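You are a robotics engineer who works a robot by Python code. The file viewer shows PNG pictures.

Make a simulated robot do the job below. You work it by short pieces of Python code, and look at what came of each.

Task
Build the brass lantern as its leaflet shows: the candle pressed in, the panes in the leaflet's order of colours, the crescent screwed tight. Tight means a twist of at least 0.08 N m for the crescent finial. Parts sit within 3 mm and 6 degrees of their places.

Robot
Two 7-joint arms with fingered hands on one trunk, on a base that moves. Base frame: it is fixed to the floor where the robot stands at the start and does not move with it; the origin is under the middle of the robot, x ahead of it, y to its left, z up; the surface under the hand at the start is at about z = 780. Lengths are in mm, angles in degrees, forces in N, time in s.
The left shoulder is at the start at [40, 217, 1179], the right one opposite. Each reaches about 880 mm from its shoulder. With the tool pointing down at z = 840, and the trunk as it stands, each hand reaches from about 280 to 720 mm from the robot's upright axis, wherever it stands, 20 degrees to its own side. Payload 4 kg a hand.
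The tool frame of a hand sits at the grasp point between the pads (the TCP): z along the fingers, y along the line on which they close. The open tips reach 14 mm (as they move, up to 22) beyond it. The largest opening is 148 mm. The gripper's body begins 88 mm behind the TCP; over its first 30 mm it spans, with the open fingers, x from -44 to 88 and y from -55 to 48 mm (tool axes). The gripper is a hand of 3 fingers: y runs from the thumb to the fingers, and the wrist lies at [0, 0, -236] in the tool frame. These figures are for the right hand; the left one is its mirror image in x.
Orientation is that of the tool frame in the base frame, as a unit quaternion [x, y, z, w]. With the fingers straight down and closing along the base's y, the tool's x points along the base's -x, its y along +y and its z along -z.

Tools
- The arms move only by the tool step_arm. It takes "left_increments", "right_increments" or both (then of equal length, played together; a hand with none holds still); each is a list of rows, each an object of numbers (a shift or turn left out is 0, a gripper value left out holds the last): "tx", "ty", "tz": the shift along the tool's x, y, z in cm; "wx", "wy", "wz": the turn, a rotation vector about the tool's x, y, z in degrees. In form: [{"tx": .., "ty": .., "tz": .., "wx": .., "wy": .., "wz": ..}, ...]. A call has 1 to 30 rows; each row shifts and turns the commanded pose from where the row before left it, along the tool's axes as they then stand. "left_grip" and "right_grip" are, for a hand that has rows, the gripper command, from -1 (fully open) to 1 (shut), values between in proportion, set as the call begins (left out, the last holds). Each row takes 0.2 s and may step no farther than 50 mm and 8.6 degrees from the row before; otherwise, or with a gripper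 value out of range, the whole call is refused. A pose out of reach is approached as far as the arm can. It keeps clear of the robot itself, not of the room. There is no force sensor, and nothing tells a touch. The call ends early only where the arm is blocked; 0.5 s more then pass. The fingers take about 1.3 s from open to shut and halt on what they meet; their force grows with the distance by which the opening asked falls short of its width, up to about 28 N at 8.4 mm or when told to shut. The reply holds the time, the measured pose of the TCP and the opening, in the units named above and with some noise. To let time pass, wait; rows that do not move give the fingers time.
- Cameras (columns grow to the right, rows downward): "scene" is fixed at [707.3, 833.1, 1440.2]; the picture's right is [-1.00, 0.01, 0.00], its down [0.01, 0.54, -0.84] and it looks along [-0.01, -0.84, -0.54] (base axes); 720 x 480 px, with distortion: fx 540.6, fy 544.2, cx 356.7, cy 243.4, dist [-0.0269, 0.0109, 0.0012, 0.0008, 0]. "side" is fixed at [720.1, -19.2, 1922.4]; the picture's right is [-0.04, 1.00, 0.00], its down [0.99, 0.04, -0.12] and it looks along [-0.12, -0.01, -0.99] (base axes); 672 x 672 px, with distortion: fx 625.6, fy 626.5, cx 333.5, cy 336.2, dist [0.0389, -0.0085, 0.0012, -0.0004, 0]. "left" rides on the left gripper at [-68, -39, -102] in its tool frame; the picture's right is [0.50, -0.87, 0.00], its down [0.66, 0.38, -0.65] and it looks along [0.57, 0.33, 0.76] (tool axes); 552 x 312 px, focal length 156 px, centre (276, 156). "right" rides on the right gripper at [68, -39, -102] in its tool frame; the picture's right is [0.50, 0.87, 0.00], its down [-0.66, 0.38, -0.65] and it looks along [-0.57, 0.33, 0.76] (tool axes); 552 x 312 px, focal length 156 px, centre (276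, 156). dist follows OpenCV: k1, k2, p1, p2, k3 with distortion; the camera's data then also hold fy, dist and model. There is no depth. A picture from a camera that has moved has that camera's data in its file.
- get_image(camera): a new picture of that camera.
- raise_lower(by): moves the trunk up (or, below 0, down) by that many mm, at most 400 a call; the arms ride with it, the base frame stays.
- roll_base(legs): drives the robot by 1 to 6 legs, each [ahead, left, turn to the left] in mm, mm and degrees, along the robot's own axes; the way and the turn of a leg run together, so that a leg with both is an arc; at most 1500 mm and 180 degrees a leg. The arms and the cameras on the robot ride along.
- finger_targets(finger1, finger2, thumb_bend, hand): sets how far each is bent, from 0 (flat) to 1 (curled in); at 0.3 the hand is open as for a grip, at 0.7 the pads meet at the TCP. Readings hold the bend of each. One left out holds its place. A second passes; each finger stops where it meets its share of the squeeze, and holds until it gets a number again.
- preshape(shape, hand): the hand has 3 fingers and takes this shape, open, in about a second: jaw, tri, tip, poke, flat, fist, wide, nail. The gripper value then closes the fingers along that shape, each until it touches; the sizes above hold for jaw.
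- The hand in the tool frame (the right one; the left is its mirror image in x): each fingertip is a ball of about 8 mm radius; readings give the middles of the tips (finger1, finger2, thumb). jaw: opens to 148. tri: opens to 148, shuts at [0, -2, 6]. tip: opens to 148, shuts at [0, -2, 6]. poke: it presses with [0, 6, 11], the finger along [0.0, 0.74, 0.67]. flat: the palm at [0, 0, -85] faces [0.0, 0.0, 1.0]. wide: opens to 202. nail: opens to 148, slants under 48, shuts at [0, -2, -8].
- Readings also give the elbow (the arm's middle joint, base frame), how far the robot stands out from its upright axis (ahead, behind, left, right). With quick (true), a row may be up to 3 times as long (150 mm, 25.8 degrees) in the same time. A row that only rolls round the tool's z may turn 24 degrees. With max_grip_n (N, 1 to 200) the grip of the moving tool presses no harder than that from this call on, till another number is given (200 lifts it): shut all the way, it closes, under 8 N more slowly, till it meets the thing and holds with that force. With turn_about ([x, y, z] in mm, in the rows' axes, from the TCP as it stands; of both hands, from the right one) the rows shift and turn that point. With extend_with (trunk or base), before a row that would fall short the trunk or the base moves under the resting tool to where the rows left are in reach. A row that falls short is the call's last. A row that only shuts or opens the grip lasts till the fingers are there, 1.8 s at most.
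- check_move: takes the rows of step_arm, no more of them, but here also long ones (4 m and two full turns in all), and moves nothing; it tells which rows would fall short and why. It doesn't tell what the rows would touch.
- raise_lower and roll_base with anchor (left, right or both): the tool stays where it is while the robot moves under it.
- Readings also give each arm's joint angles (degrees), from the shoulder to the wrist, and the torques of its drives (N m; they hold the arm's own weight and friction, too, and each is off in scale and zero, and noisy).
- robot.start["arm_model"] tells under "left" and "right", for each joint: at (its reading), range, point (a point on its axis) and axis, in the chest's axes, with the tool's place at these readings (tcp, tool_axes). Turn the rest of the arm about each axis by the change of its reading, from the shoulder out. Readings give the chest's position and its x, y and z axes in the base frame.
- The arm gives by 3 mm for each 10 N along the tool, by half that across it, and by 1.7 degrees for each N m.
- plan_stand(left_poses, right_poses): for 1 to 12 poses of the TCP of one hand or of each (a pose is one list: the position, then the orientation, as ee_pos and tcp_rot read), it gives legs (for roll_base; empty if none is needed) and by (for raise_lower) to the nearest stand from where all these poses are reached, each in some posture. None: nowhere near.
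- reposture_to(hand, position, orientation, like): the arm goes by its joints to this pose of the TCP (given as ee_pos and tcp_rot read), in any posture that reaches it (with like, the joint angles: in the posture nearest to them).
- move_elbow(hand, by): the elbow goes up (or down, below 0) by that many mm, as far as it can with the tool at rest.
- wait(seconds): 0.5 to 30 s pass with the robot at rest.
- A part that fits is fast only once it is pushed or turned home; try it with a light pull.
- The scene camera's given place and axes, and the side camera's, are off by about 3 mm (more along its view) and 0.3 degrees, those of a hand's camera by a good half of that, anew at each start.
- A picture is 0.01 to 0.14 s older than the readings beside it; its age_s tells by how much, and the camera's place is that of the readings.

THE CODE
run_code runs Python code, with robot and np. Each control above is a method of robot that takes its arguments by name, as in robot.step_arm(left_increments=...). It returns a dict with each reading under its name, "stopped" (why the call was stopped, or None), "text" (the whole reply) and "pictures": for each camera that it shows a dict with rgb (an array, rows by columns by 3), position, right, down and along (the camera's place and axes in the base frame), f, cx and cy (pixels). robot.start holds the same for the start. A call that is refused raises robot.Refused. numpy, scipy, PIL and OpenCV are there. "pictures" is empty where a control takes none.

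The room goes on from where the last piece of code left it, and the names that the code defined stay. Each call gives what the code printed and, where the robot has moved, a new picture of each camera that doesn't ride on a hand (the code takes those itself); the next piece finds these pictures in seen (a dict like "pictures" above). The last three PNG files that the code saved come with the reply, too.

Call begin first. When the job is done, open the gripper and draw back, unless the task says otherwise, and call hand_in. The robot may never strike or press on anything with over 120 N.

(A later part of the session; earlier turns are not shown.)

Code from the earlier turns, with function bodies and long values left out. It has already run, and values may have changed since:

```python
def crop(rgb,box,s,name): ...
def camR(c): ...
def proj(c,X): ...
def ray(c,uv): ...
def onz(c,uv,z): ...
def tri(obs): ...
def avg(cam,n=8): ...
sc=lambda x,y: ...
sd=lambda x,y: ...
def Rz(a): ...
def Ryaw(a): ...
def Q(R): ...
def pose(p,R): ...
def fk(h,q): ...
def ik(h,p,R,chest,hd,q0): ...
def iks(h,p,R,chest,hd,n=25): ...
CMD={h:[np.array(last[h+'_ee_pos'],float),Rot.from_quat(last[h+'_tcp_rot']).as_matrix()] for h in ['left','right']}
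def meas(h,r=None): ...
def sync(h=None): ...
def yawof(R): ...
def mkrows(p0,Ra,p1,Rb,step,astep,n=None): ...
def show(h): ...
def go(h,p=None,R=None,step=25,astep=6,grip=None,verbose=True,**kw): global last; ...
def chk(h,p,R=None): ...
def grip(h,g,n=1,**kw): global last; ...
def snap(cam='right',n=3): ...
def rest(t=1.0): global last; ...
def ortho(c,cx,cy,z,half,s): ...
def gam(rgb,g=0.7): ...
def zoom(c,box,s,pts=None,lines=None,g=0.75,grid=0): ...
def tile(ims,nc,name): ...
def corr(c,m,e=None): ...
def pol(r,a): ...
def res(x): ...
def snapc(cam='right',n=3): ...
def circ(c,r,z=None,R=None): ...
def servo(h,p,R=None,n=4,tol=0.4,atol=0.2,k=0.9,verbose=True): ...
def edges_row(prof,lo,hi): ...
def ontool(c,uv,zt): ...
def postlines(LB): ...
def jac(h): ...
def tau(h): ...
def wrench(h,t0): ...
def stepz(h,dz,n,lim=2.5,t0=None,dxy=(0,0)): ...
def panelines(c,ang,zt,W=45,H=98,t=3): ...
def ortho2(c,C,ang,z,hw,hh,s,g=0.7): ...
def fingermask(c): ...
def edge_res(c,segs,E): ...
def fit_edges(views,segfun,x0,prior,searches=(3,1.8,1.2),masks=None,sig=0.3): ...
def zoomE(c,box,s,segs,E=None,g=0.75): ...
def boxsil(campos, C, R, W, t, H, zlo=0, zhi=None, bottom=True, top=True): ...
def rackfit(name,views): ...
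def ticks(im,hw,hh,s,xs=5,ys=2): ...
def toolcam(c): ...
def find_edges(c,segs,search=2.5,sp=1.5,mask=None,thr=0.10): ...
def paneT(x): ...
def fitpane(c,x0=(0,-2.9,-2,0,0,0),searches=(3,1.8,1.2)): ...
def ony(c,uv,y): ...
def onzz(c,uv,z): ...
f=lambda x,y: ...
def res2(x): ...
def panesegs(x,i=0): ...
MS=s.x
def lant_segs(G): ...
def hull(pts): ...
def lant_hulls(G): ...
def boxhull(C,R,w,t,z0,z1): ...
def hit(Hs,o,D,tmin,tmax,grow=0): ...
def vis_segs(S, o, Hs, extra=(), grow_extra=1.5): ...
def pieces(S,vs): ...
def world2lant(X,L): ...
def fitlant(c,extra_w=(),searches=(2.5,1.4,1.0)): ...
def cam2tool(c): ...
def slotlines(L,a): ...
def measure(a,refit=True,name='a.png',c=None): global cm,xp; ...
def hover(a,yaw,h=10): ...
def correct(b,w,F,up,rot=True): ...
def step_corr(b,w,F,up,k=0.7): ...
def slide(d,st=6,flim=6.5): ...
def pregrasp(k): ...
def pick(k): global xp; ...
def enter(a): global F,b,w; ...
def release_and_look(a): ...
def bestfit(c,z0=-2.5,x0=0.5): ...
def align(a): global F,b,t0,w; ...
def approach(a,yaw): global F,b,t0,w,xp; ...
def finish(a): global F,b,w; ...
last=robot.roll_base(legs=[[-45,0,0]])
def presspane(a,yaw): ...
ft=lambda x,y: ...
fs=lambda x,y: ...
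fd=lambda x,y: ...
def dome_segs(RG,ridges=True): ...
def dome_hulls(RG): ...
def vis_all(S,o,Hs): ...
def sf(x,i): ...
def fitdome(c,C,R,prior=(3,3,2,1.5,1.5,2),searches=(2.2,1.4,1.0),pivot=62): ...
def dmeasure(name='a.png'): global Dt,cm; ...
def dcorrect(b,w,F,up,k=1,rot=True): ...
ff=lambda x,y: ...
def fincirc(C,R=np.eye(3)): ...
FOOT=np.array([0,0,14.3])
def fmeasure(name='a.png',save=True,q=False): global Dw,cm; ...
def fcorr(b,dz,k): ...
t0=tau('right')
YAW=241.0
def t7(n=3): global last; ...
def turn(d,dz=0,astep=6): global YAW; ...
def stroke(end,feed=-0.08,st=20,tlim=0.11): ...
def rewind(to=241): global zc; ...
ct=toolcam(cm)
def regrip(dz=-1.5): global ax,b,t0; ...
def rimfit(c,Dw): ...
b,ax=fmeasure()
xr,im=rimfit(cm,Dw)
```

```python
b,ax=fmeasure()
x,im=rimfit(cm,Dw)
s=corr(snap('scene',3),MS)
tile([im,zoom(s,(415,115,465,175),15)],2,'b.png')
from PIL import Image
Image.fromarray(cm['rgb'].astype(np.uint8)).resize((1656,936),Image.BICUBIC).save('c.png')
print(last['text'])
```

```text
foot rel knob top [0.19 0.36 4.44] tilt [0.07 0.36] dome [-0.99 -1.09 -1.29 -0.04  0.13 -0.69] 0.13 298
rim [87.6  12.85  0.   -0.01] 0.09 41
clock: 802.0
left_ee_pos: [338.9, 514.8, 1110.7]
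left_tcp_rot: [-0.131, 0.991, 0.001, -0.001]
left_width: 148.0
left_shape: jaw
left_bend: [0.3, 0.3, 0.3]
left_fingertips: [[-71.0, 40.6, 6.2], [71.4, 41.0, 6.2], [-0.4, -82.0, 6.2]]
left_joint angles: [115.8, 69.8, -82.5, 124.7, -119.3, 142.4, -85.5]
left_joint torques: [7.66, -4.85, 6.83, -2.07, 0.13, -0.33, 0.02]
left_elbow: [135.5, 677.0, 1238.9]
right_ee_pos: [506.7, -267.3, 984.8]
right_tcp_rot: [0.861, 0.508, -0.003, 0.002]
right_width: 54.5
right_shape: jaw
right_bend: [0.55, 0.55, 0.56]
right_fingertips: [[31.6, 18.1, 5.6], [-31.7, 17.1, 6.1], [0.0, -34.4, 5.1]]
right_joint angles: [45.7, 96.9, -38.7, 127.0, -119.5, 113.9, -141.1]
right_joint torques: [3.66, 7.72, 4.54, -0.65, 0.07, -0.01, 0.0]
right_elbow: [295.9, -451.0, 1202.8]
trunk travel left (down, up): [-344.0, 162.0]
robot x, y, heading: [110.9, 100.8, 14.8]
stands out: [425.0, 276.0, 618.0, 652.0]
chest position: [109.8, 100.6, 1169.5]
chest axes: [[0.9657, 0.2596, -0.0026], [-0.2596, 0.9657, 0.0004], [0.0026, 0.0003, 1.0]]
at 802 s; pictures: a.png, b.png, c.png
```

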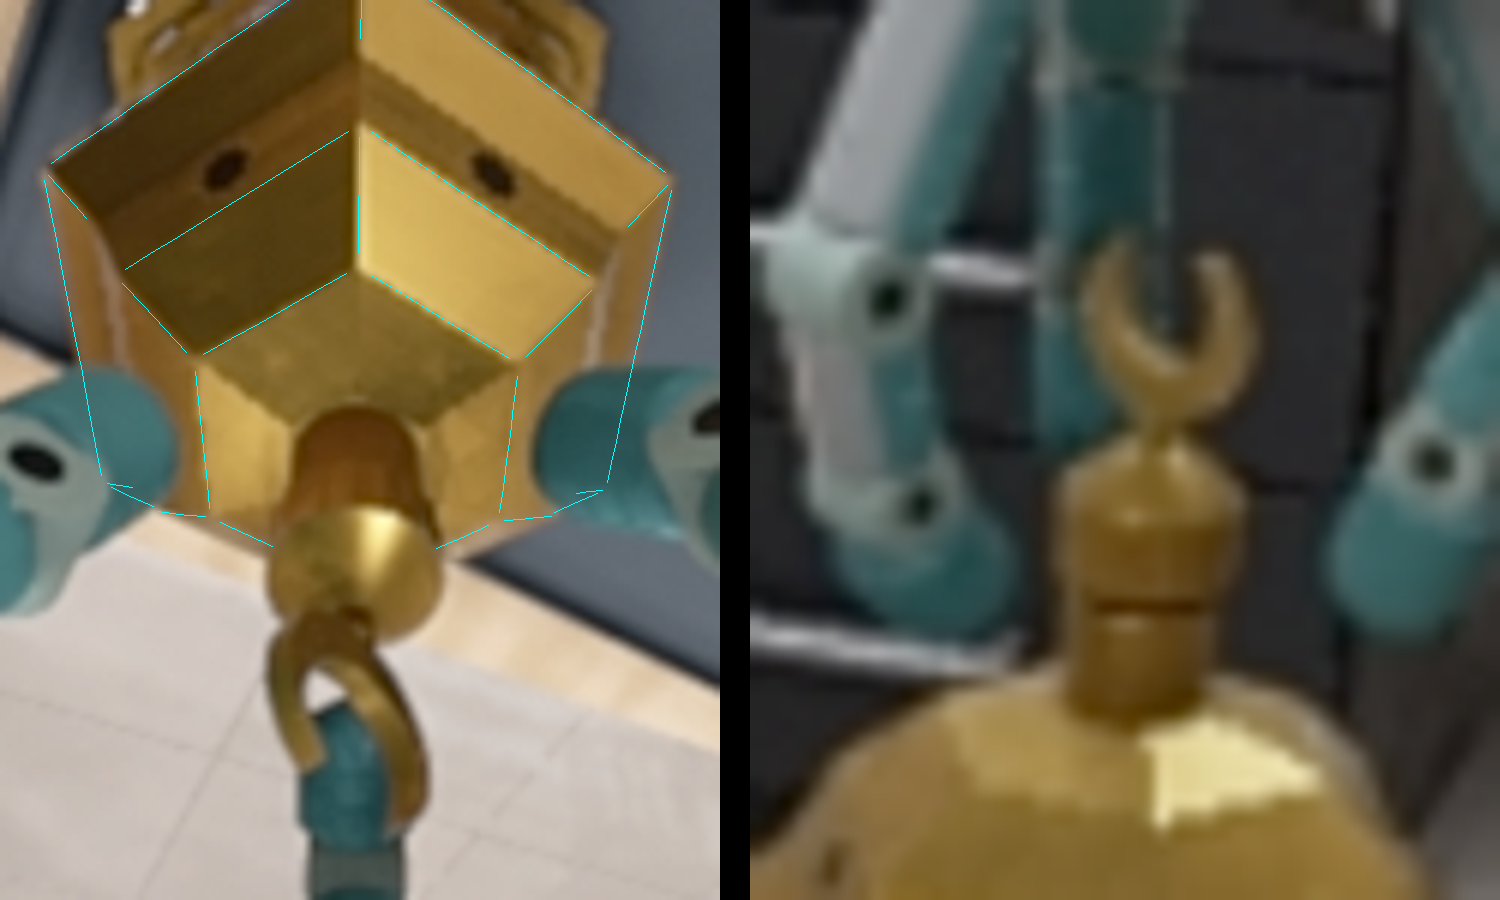

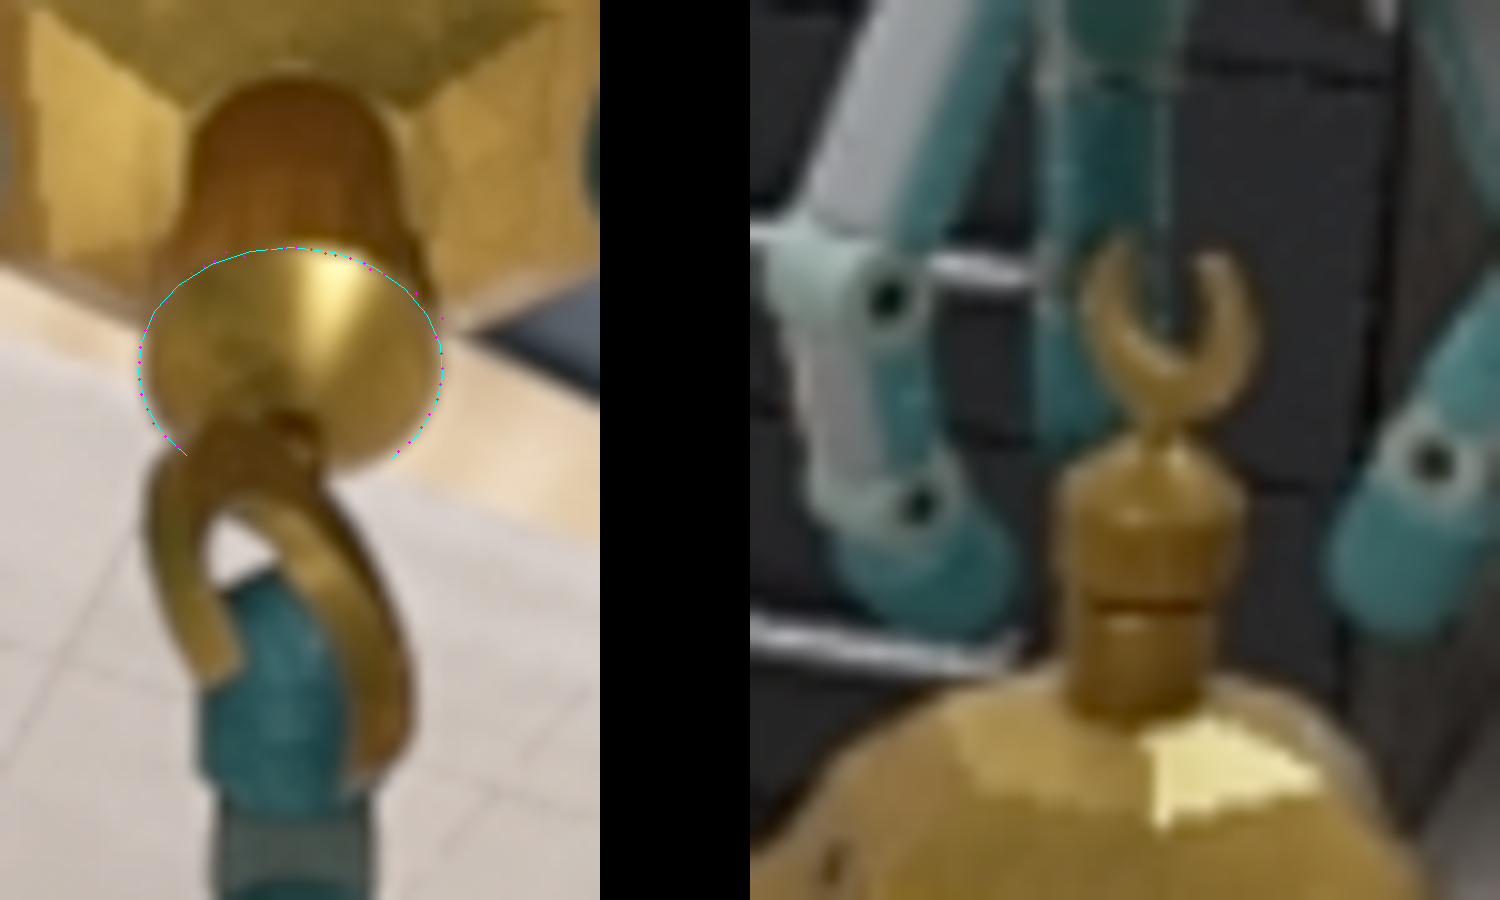

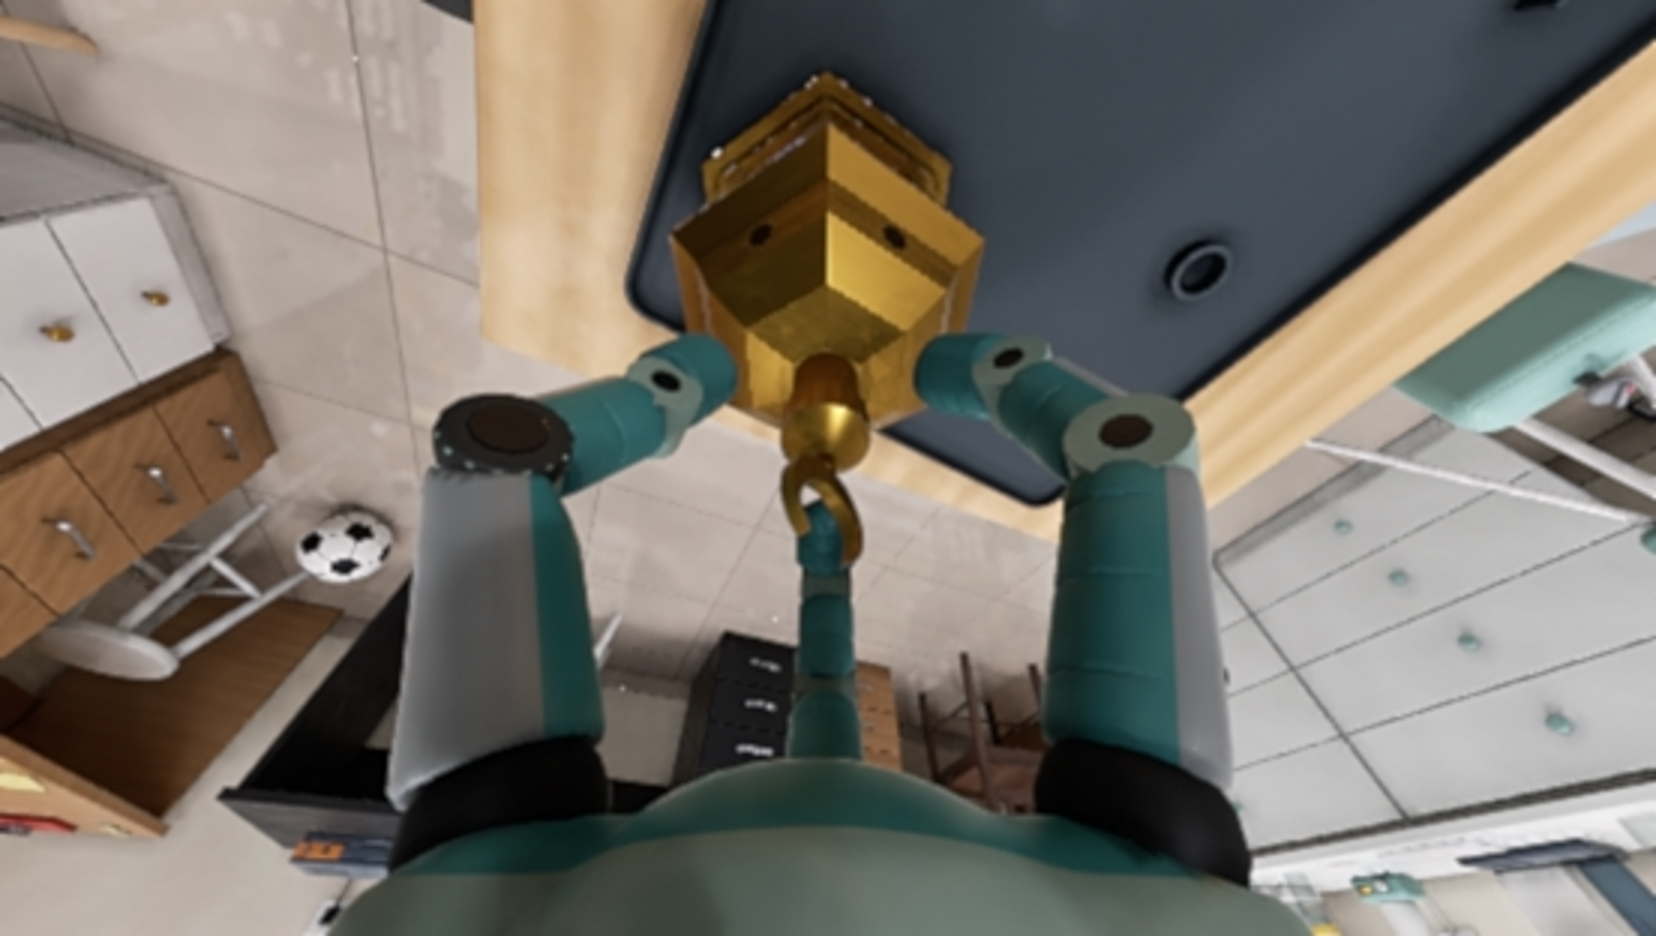

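```python
print(FOOT)
regrip(-1.0)
b,ax=fmeasure(save=False)
for i in range(4):
    rest(0.4)
    F=wrench('right',t0); print(F, last['right_ee_pos'])
    if F[2]>5: break
    go('right',CMD['right'][0]+[0,0,-0.8],verbose=False)
b,ax=fmeasure()
print(wrench('right',t0),CMD['right'][0])
```

```text
[ 0.   0.  14.3]
foot rel knob top [-0.55  0.35  3.22] tilt [0.06 0.32] dome [-0.66 -0.55 -0.81 -0.05  0.06 -0.88] 0.15 298
grip 1.0 w 19.1 [0.64, 0.64, 0.66] [[16.6, 10.0, 6.4], [-17.5, 9.8, 6.2], [0.6, -16.4, 7.1]] None
grip 1.0 w 19.4 [0.64, 0.64, 0.66] [[15.9, 9.5, 5.5], [-16.3, 10.1, 5.8], [0.2, -16.2, 5.9]] None
foot rel knob top [-1.07  0.82  3.03] tilt [-0.18  0.55] dome [-0.22 -0.79 -0.57  0.21  0.34  0.1 ] 0.15 295
Traceback (most recent call last):
  File "code86", line 5, in <module>
    rest(0.4)
    ~~~~^^^^^
  File "code14", line 9, in rest
    last=robot.wait(seconds=t)
Refused: 0.4 is not a number from 0.5 to 30
at 806 s; pictures: scene, side
```

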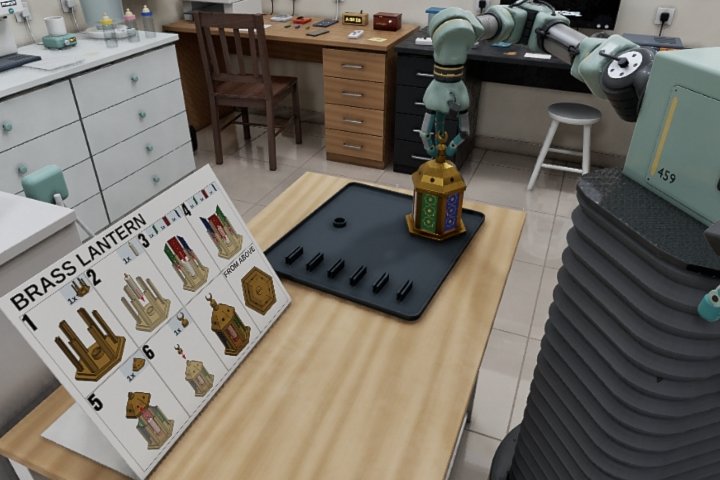

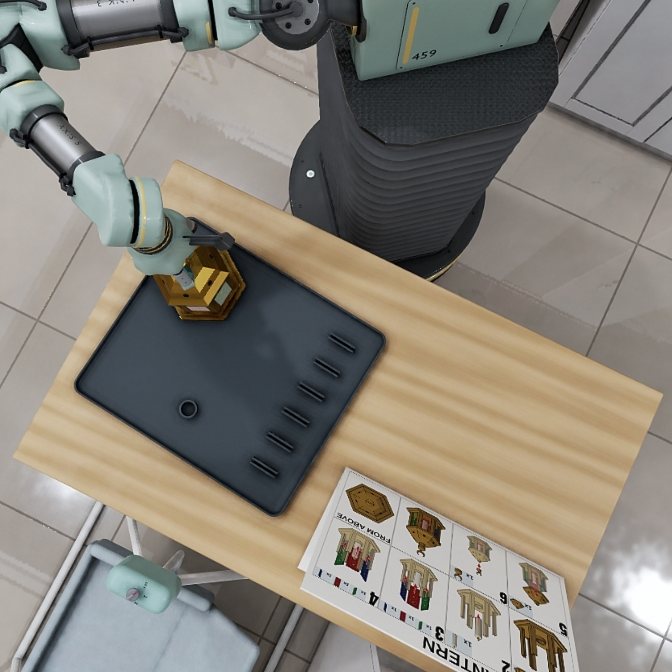

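```python
fcorr(b,0,0.5)
for i in range(5):
    rest(0.5)
    F=wrench('right',t0); print(F, last['right_ee_pos'])
    if F[2]>5.5: break
    go('right',CMD['right'][0]+[0,0,-0.8],verbose=False)
b,ax=fmeasure()
print(wrench('right',t0),CMD['right'][0])
```

```text
[ 0.51  4.57  2.02 -0.42  0.4  -0.05] [506.7, -268.0, 984.4]
[-5.05  1.86  1.37  0.03 -0.92 -0.06] [506.0, -267.7, 983.0]
[-1.16  4.01  2.73 -0.24 -0.06 -0.06] [506.1, -267.9, 982.7]
[ 0.26  4.4   4.57 -0.38  0.16 -0.1 ] [506.0, -268.0, 982.5]
[-1.5   3.16  4.86  0.05 -0.23 -0.07] [506.0, -268.0, 982.5]
foot rel knob top [-0.66  0.44  2.04] tilt [0.1  0.26] dome [ 0.85 -1.23 -0.43 -0.03 -0.1   0.19] 0.13 292
[ 3.59  4.47  8.89 -0.52  1.07 -0.02] [ 505.99 -267.44  977.66]
at 812 s; pictures: scene, side, a.png
```

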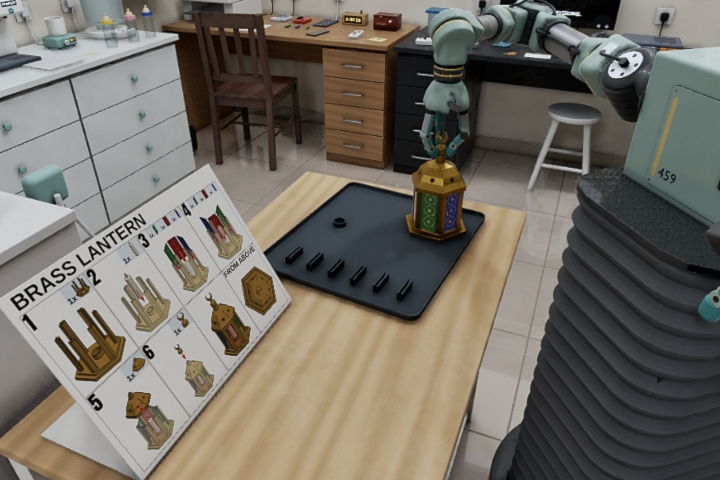

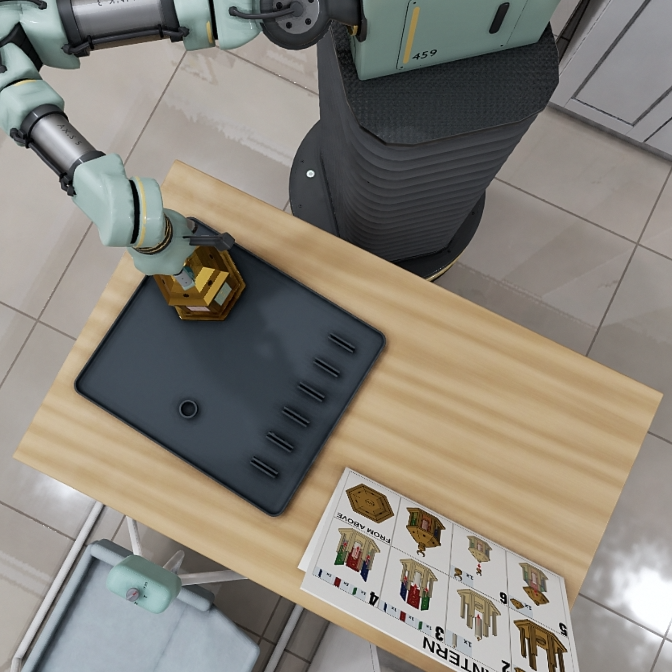

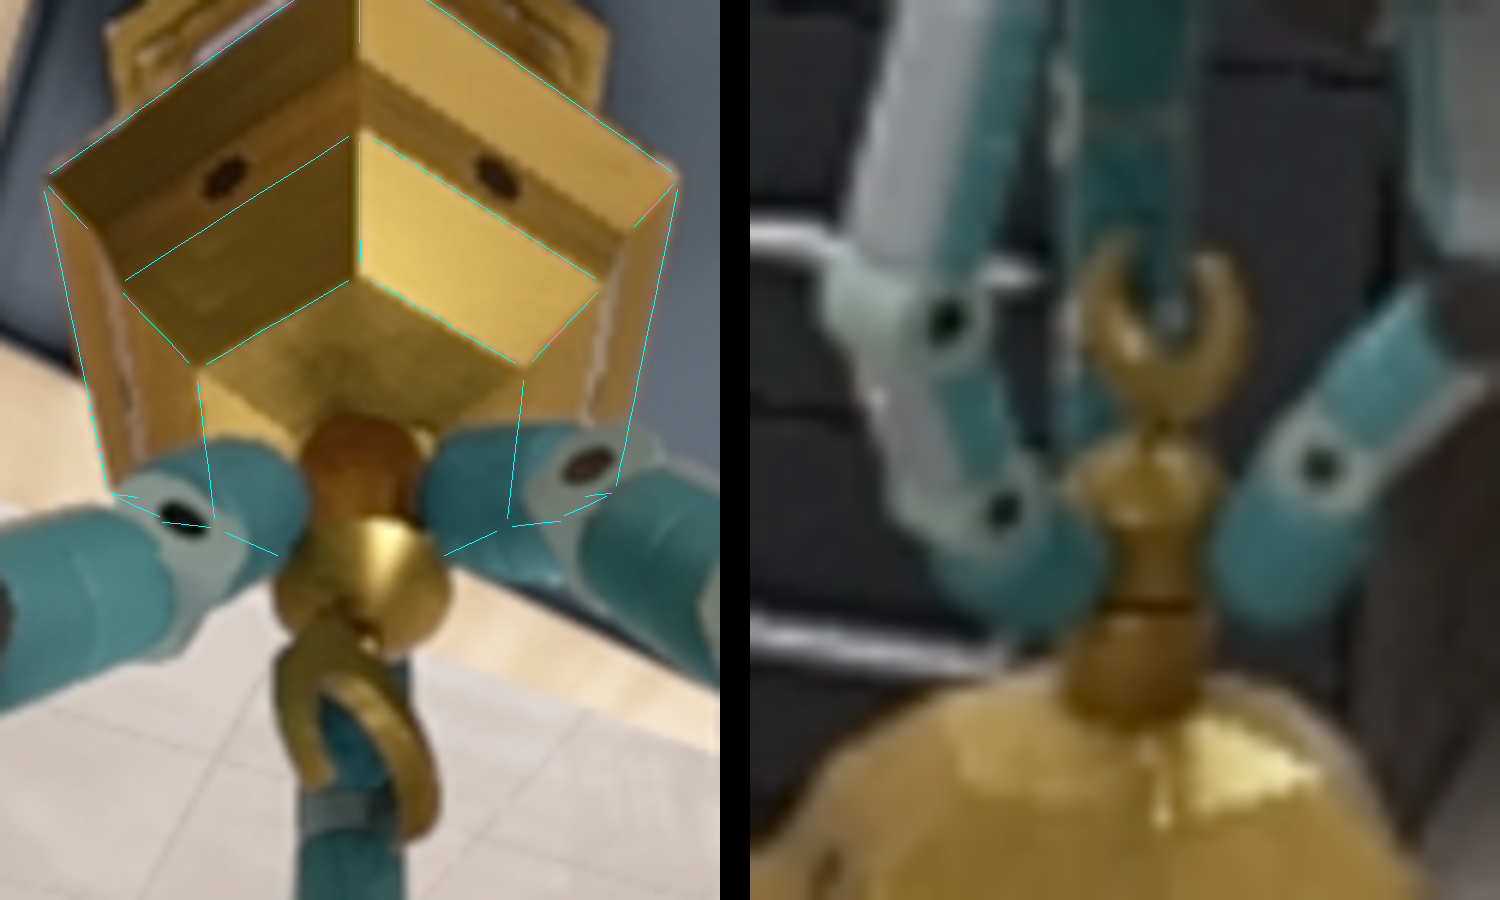

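```python
def stroke(end,feed=-0.08,st=20,tlim=0.11):
    ims=[]; ok=True
    while YAW>end+1:
        turn(-st,feed); T=t7(); print('yaw',YAW,'t7 %.3f'%T,'Fz %.1f'%wrench('right',t0)[2],'j7',last['right_joint angles'][6],last['right_width'])
        if round(YAW-1)%60==0 or abs(T+0.02)>tlim:
            fmeasure(); ims.append(zoom(cm,(246,110,306,200),5))
        if abs(T+0.02)>tlim: ok=False; break
    if ims: tile(ims,6,'b.png')
    return ok
print(stroke(-59,feed=-0.06))
```

```text
yaw 221.0 t7 -0.020 Fz 6.9 j7 -120.8 19.7
yaw 201.0 t7 0.000 Fz 7.2 j7 -100.8 19.6
yaw 181.0 t7 -0.020 Fz 5.6 j7 -80.5 19.9
foot rel knob top [-1.02  2.13  1.24] tilt [-0.25  0.1 ] dome [ 0.45 -0.4  -0.9   0.04 -0.01 -0.18] 0.10 290
yaw 161.0 t7 0.000 Fz 3.3 j7 -61.0 18.1
yaw 141.0 t7 -0.007 Fz 5.4 j7 -40.9 19.1
yaw 121.0 t7 0.000 Fz 2.7 j7 -21.1 19.8
foot rel knob top [1.85 2.16 0.64] tilt [0.21 0.28] dome [-0.83 -0.74 -0.39  0.11 -0.23  0.3 ] 0.14 278
yaw 101.0 t7 -0.007 Fz 3.9 j7 -1.1 19.7
yaw 81.0 t7 -0.017 Fz 5.2 j7 18.6 18.3
yaw 61.0 t7 0.007 Fz 6.7 j7 38.4 18.9
foot rel knob top [ 3.51 -1.35  0.7 ] tilt [-0.01 -0.11] dome [-1.03 -0.89 -1.47 -0.6  -0.03 -0.06] 0.14 293
yaw 41.0 t7 -0.000 Fz 6.0 j7 58.5 18.3
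yaw 21.0 t7 -0.020 Fz 4.6 j7 77.6 18.3
yaw 1.0 t7 0.003 Fz 5.3 j7 97.5 19.2
foot rel knob top [ 1.44 -3.37 -0.24] tilt [0.13 0.27] dome [-2.51  0.36  0.16 -0.2   0.01  0.04] 0.15 268
yaw -19.0 t7 0.027 Fz 3.5 j7 117.6 18.7
yaw -39.0 t7 0.000 Fz 3.4 j7 137.4 18.9
yaw -59.0 t7 0.020 Fz 4.6 j7 157.6 18.9
foot rel knob top [-1.5  -2.52 -0.35] tilt [ 0.43 -0.02] dome [ 0.29 -0.58  0.43 -0.48 -0.08 -0.26] 0.15 273
True
at 849 s; pictures: scene, side, a.png, b.png
```

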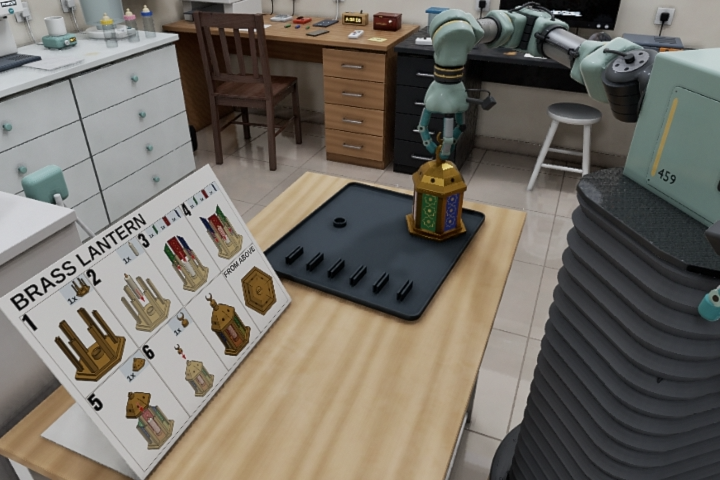

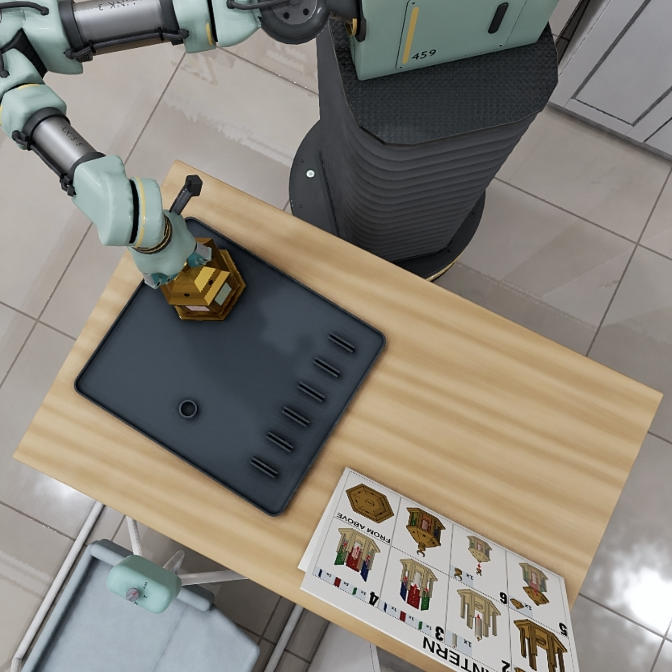

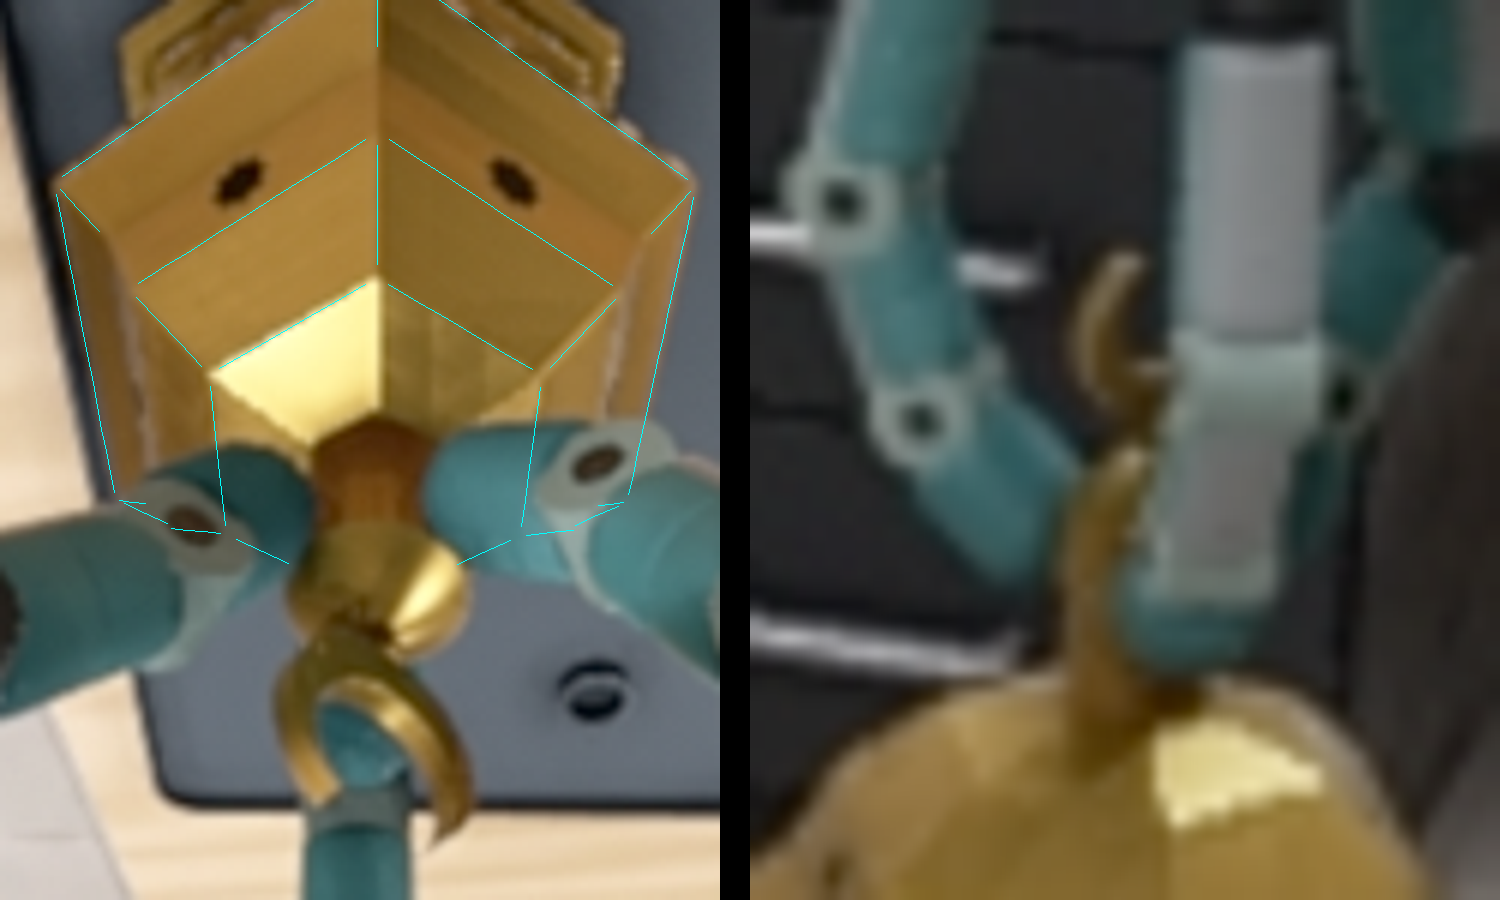

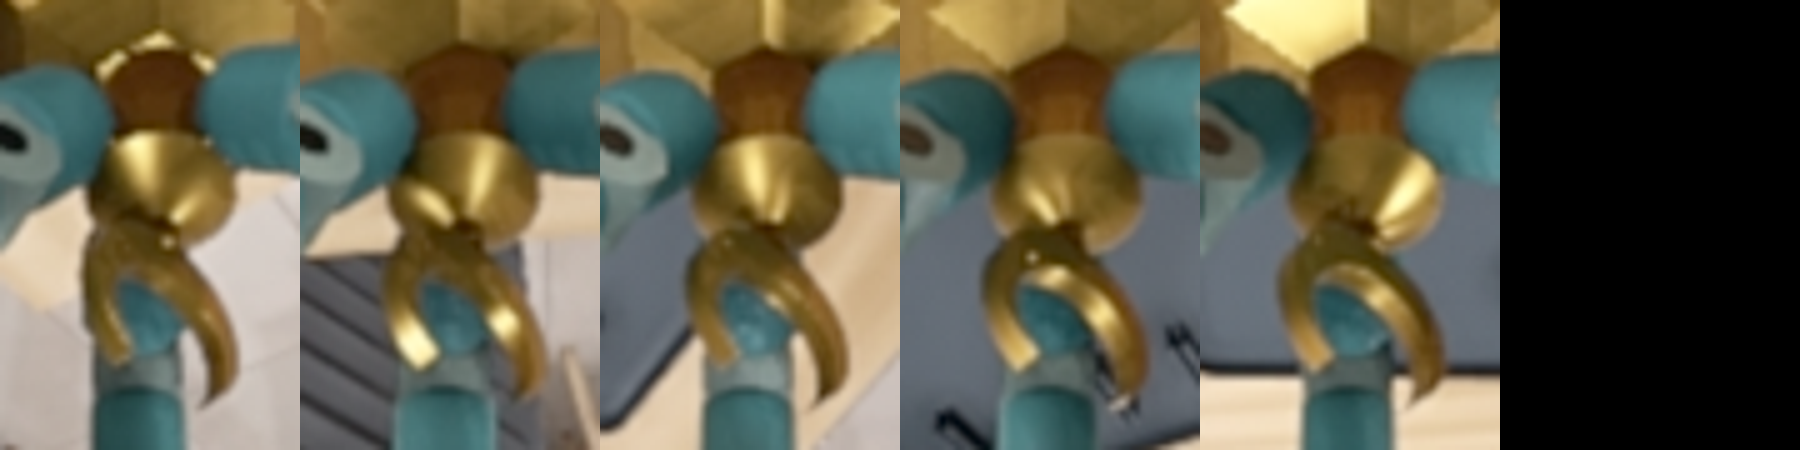

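```python
go('right',CMD['right'][0]+[0,0,1.0],verbose=False)
rewind()
b,ax=fmeasure()
x,im=rimfit(cm,Dw)
s=corr(snap('scene',3),MS)
tile([im,zoom(s,(415,115,465,175),15)],2,'b.png')
print(CMD['right'][0])
```

```text
grip 0.25 w 55.4 [0.55, 0.55, 0.55] [[30.2, 17.9, 5.5], [-31.0, 17.4, 6.4], [0.7, -35.6, 6.5]] None
foot rel knob top [ 0.06 -0.89  0.42] tilt [-0.12  0.28] dome [-0.57  0.   -0.73 -0.08 -0.03  0.08] 0.16 307
rim [86.9  12.84 -0.02 -0.01] 0.09 37
[ 505.99 -267.44  978.96]
at 860 s; pictures: scene, side, a.png, b.png
```

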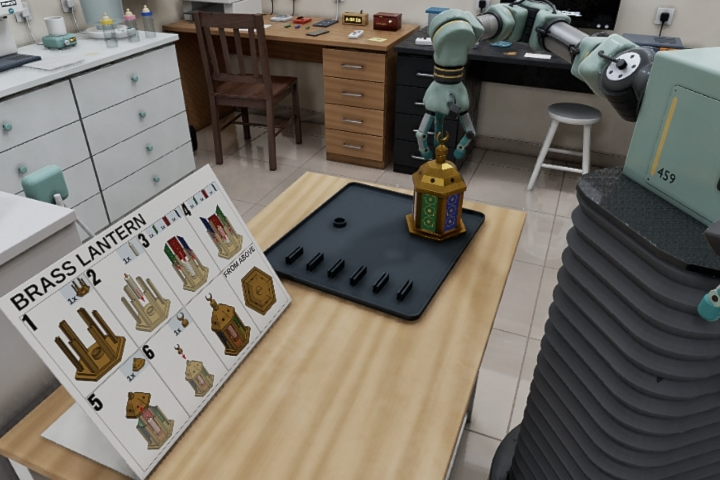

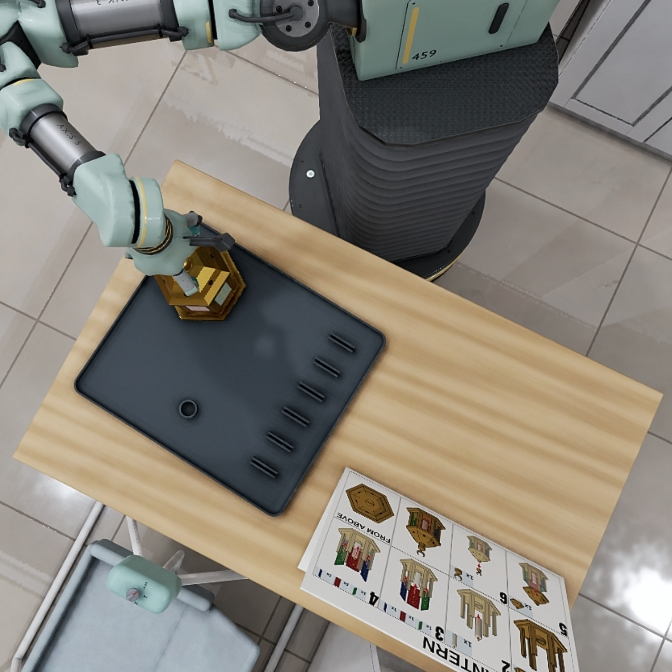

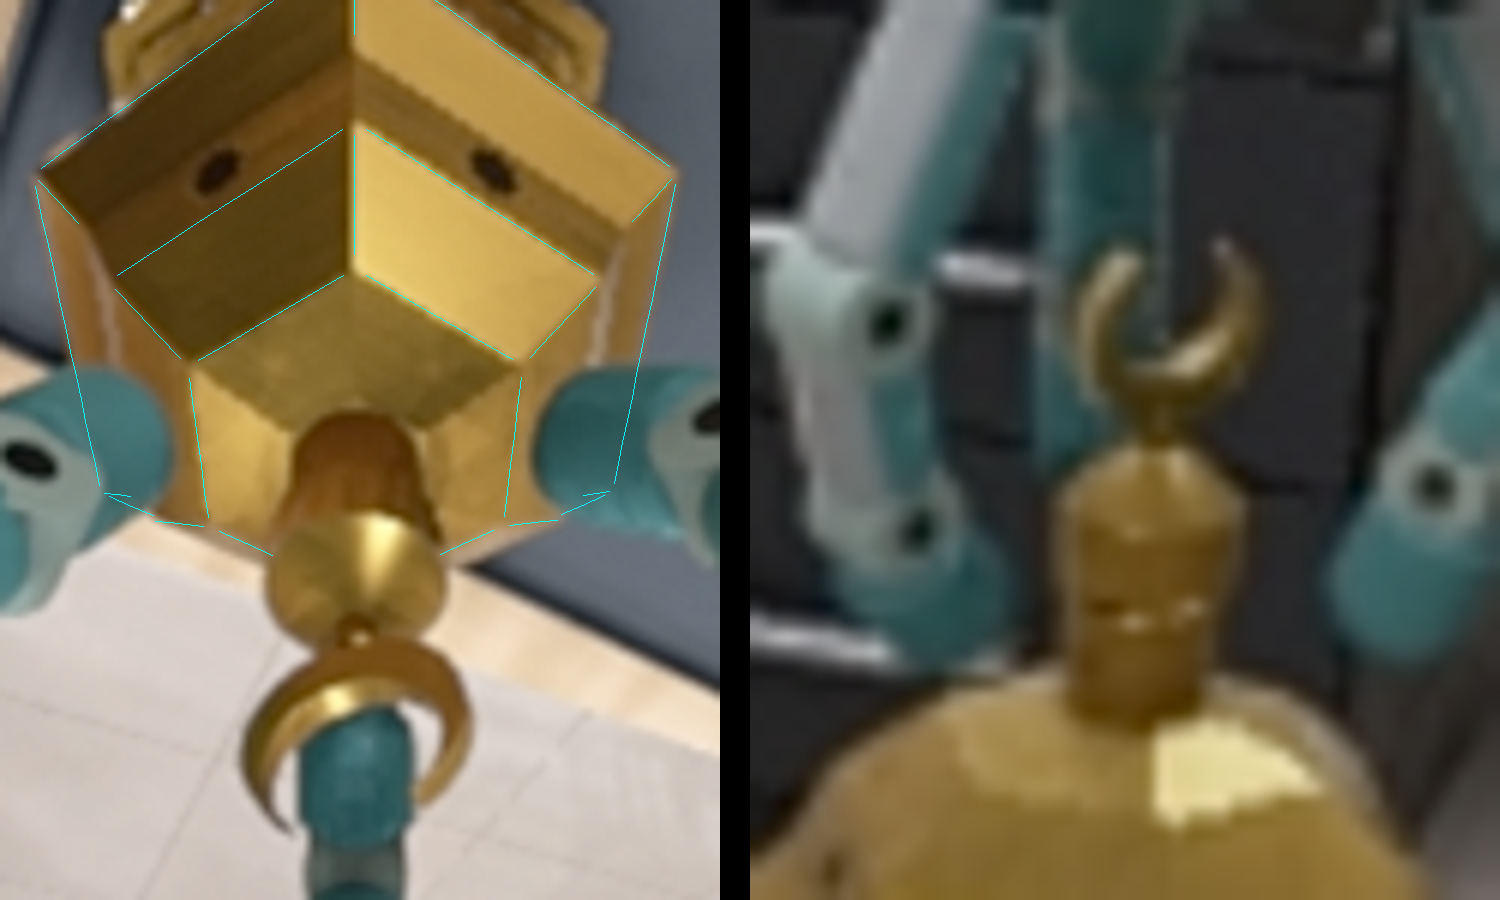

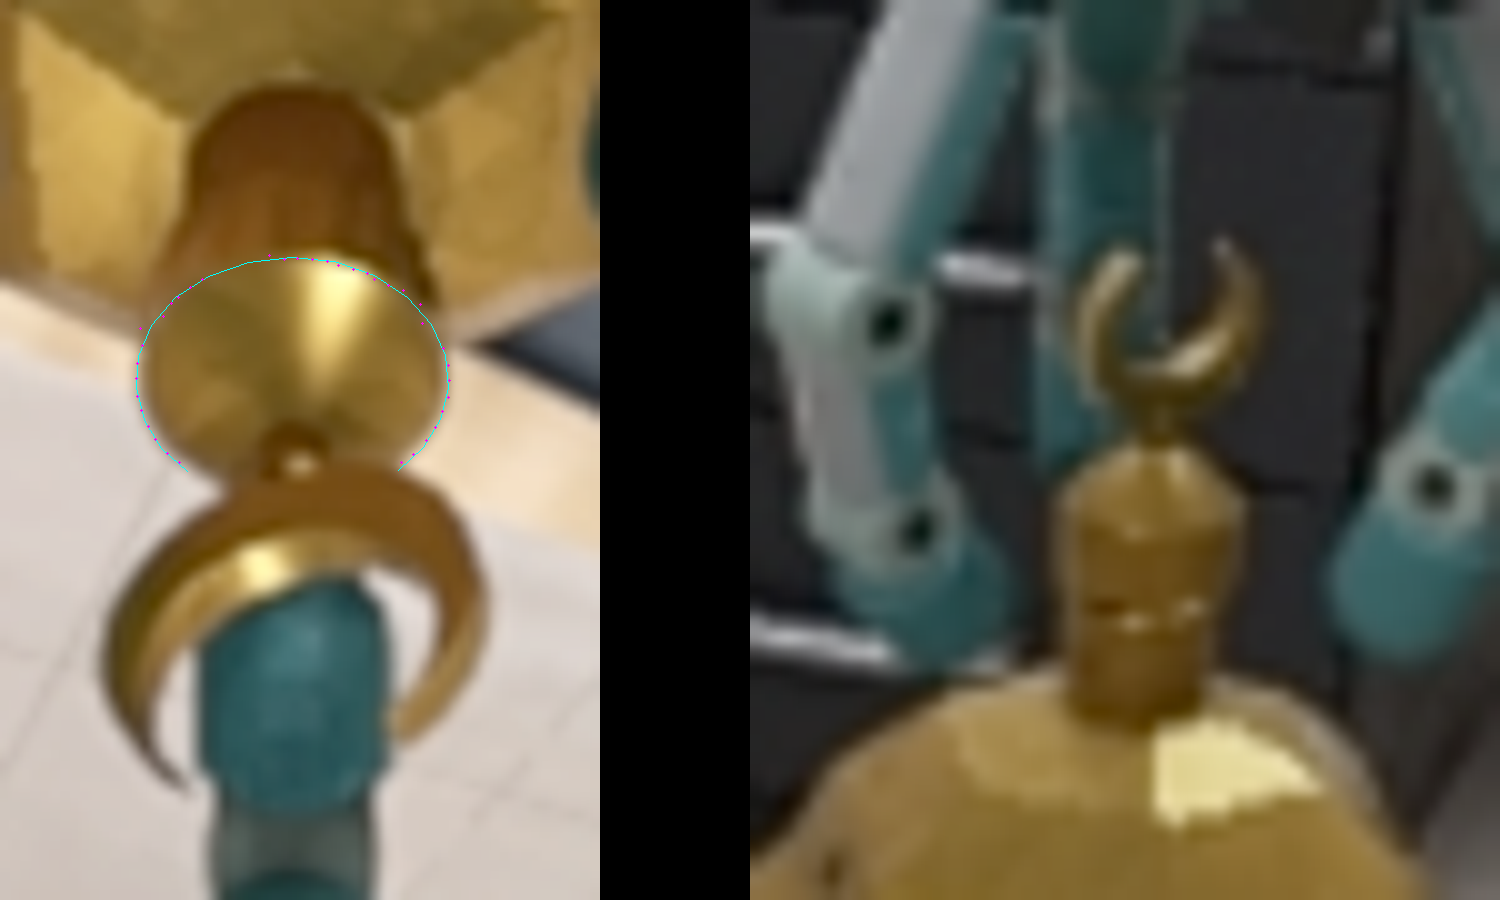

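```python
def regrip2(bz=2.0,push=2.5,gn=12):
    global t0,b,ax
    fcorr(b,float(np.clip(bz-b[2],-2.5,2.5)),0.5); b,ax=fmeasure(save=False); t0=tau('right')
    grip('right',1.0,max_grip_n=6); grip('right',1.0,max_grip_n=gn)
    go('right',CMD['right'][0]+[0,0,-push],verbose=False); rest(0.5)
    b,ax=fmeasure(save=False); print('F',wrench('right',t0))
regrip2(2.2,2.5)
ok=stroke(-59,feed=-0.05); print(ok)
```

```text
foot rel knob top [ 0.42 -0.91  2.21] tilt [-0.12  0.21] dome [ 0.02 -0.24 -1.05 -0.2   0.05 -0.06] 0.13 304
grip 1.0 w 22.4 [0.64, 0.65, 0.64] [[17.2, 8.9, 5.0], [-14.8, 8.2, 6.7], [0.1, -19.2, 6.0]] None
grip 1.0 w 21.4 [0.64, 0.65, 0.64] [[17.2, 8.9, 5.0], [-14.1, 9.4, 6.8], [0.5, -18.0, 6.1]] None
foot rel knob top [-0.39 -0.54  1.09] tilt [-0.06  0.13] dome [ 0.94  0.41 -0.9  -0.15  0.02 -0.06] 0.12 293
F [-3.88 -1.22  1.91  0.28 -0.59 -0.03]
yaw 221.0 t7 0.003 Fz 2.6 j7 -120.3 21.4
yaw 201.0 t7 -0.027 Fz 1.5 j7 -100.3 21.0
yaw 181.0 t7 -0.013 Fz 1.2 j7 -80.8 21.2
foot rel knob top [-0.44  0.34  1.36] tilt [0.06 0.4 ] dome [ 0.37 -1.34 -0.54  0.07  0.02 -0.29] 0.11 291
yaw 161.0 t7 -0.050 Fz -0.7 j7 -61.5 21.7
yaw 141.0 t7 -0.050 Fz 0.4 j7 -41.3 21.7
yaw 121.0 t7 -0.057 Fz -0.9 j7 -21.1 20.6
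foot rel knob top [0.22 0.72 0.98] tilt [0.38 0.39] dome [ 0.77  0.13 -0.52  0.05 -0.22 -0.08] 0.12 282
yaw 101.0 t7 -0.020 Fz -0.6 j7 -1.2 20.7
yaw 81.0 t7 -0.003 Fz -1.1 j7 18.4 20.6
yaw 61.0 t7 -0.017 Fz -0.4 j7 38.4 21.4
foot rel knob top [0.69 0.53 0.46] tilt [ 0.6  -0.36] dome [ 0.5  -0.72 -0.1  -0.33 -0.21 -0.25] 0.14 292
yaw 41.0 t7 0.007 Fz 0.1 j7 58.4 21.5
yaw 21.0 t7 -0.027 Fz -0.6 j7 78.3 20.7
yaw 1.0 t7 -0.037 Fz -0.8 j7 98.0 20.9
foot rel knob top [ 1.1  -0.38  0.11] tilt [ 0.31 -0.09] dome [-0.82 -0.29  0.14 -0.16  0.04 -0.84] 0.16 275
yaw -19.0 t7 -0.003 Fz -0.2 j7 118.0 20.5
yaw -39.0 t7 -0.010 Fz -1.3 j7 137.9 21.1
yaw -59.0 t7 -0.037 Fz -0.4 j7 157.7 20.6
foot rel knob top [ 0.24 -1.25  0.15] tilt [0.17 0.09] dome [-0.46  0.1  -0.49 -0.07  0.3  -0.53] 0.19 278
True
at 900 s; pictures: scene, side, a.png, b.png
```

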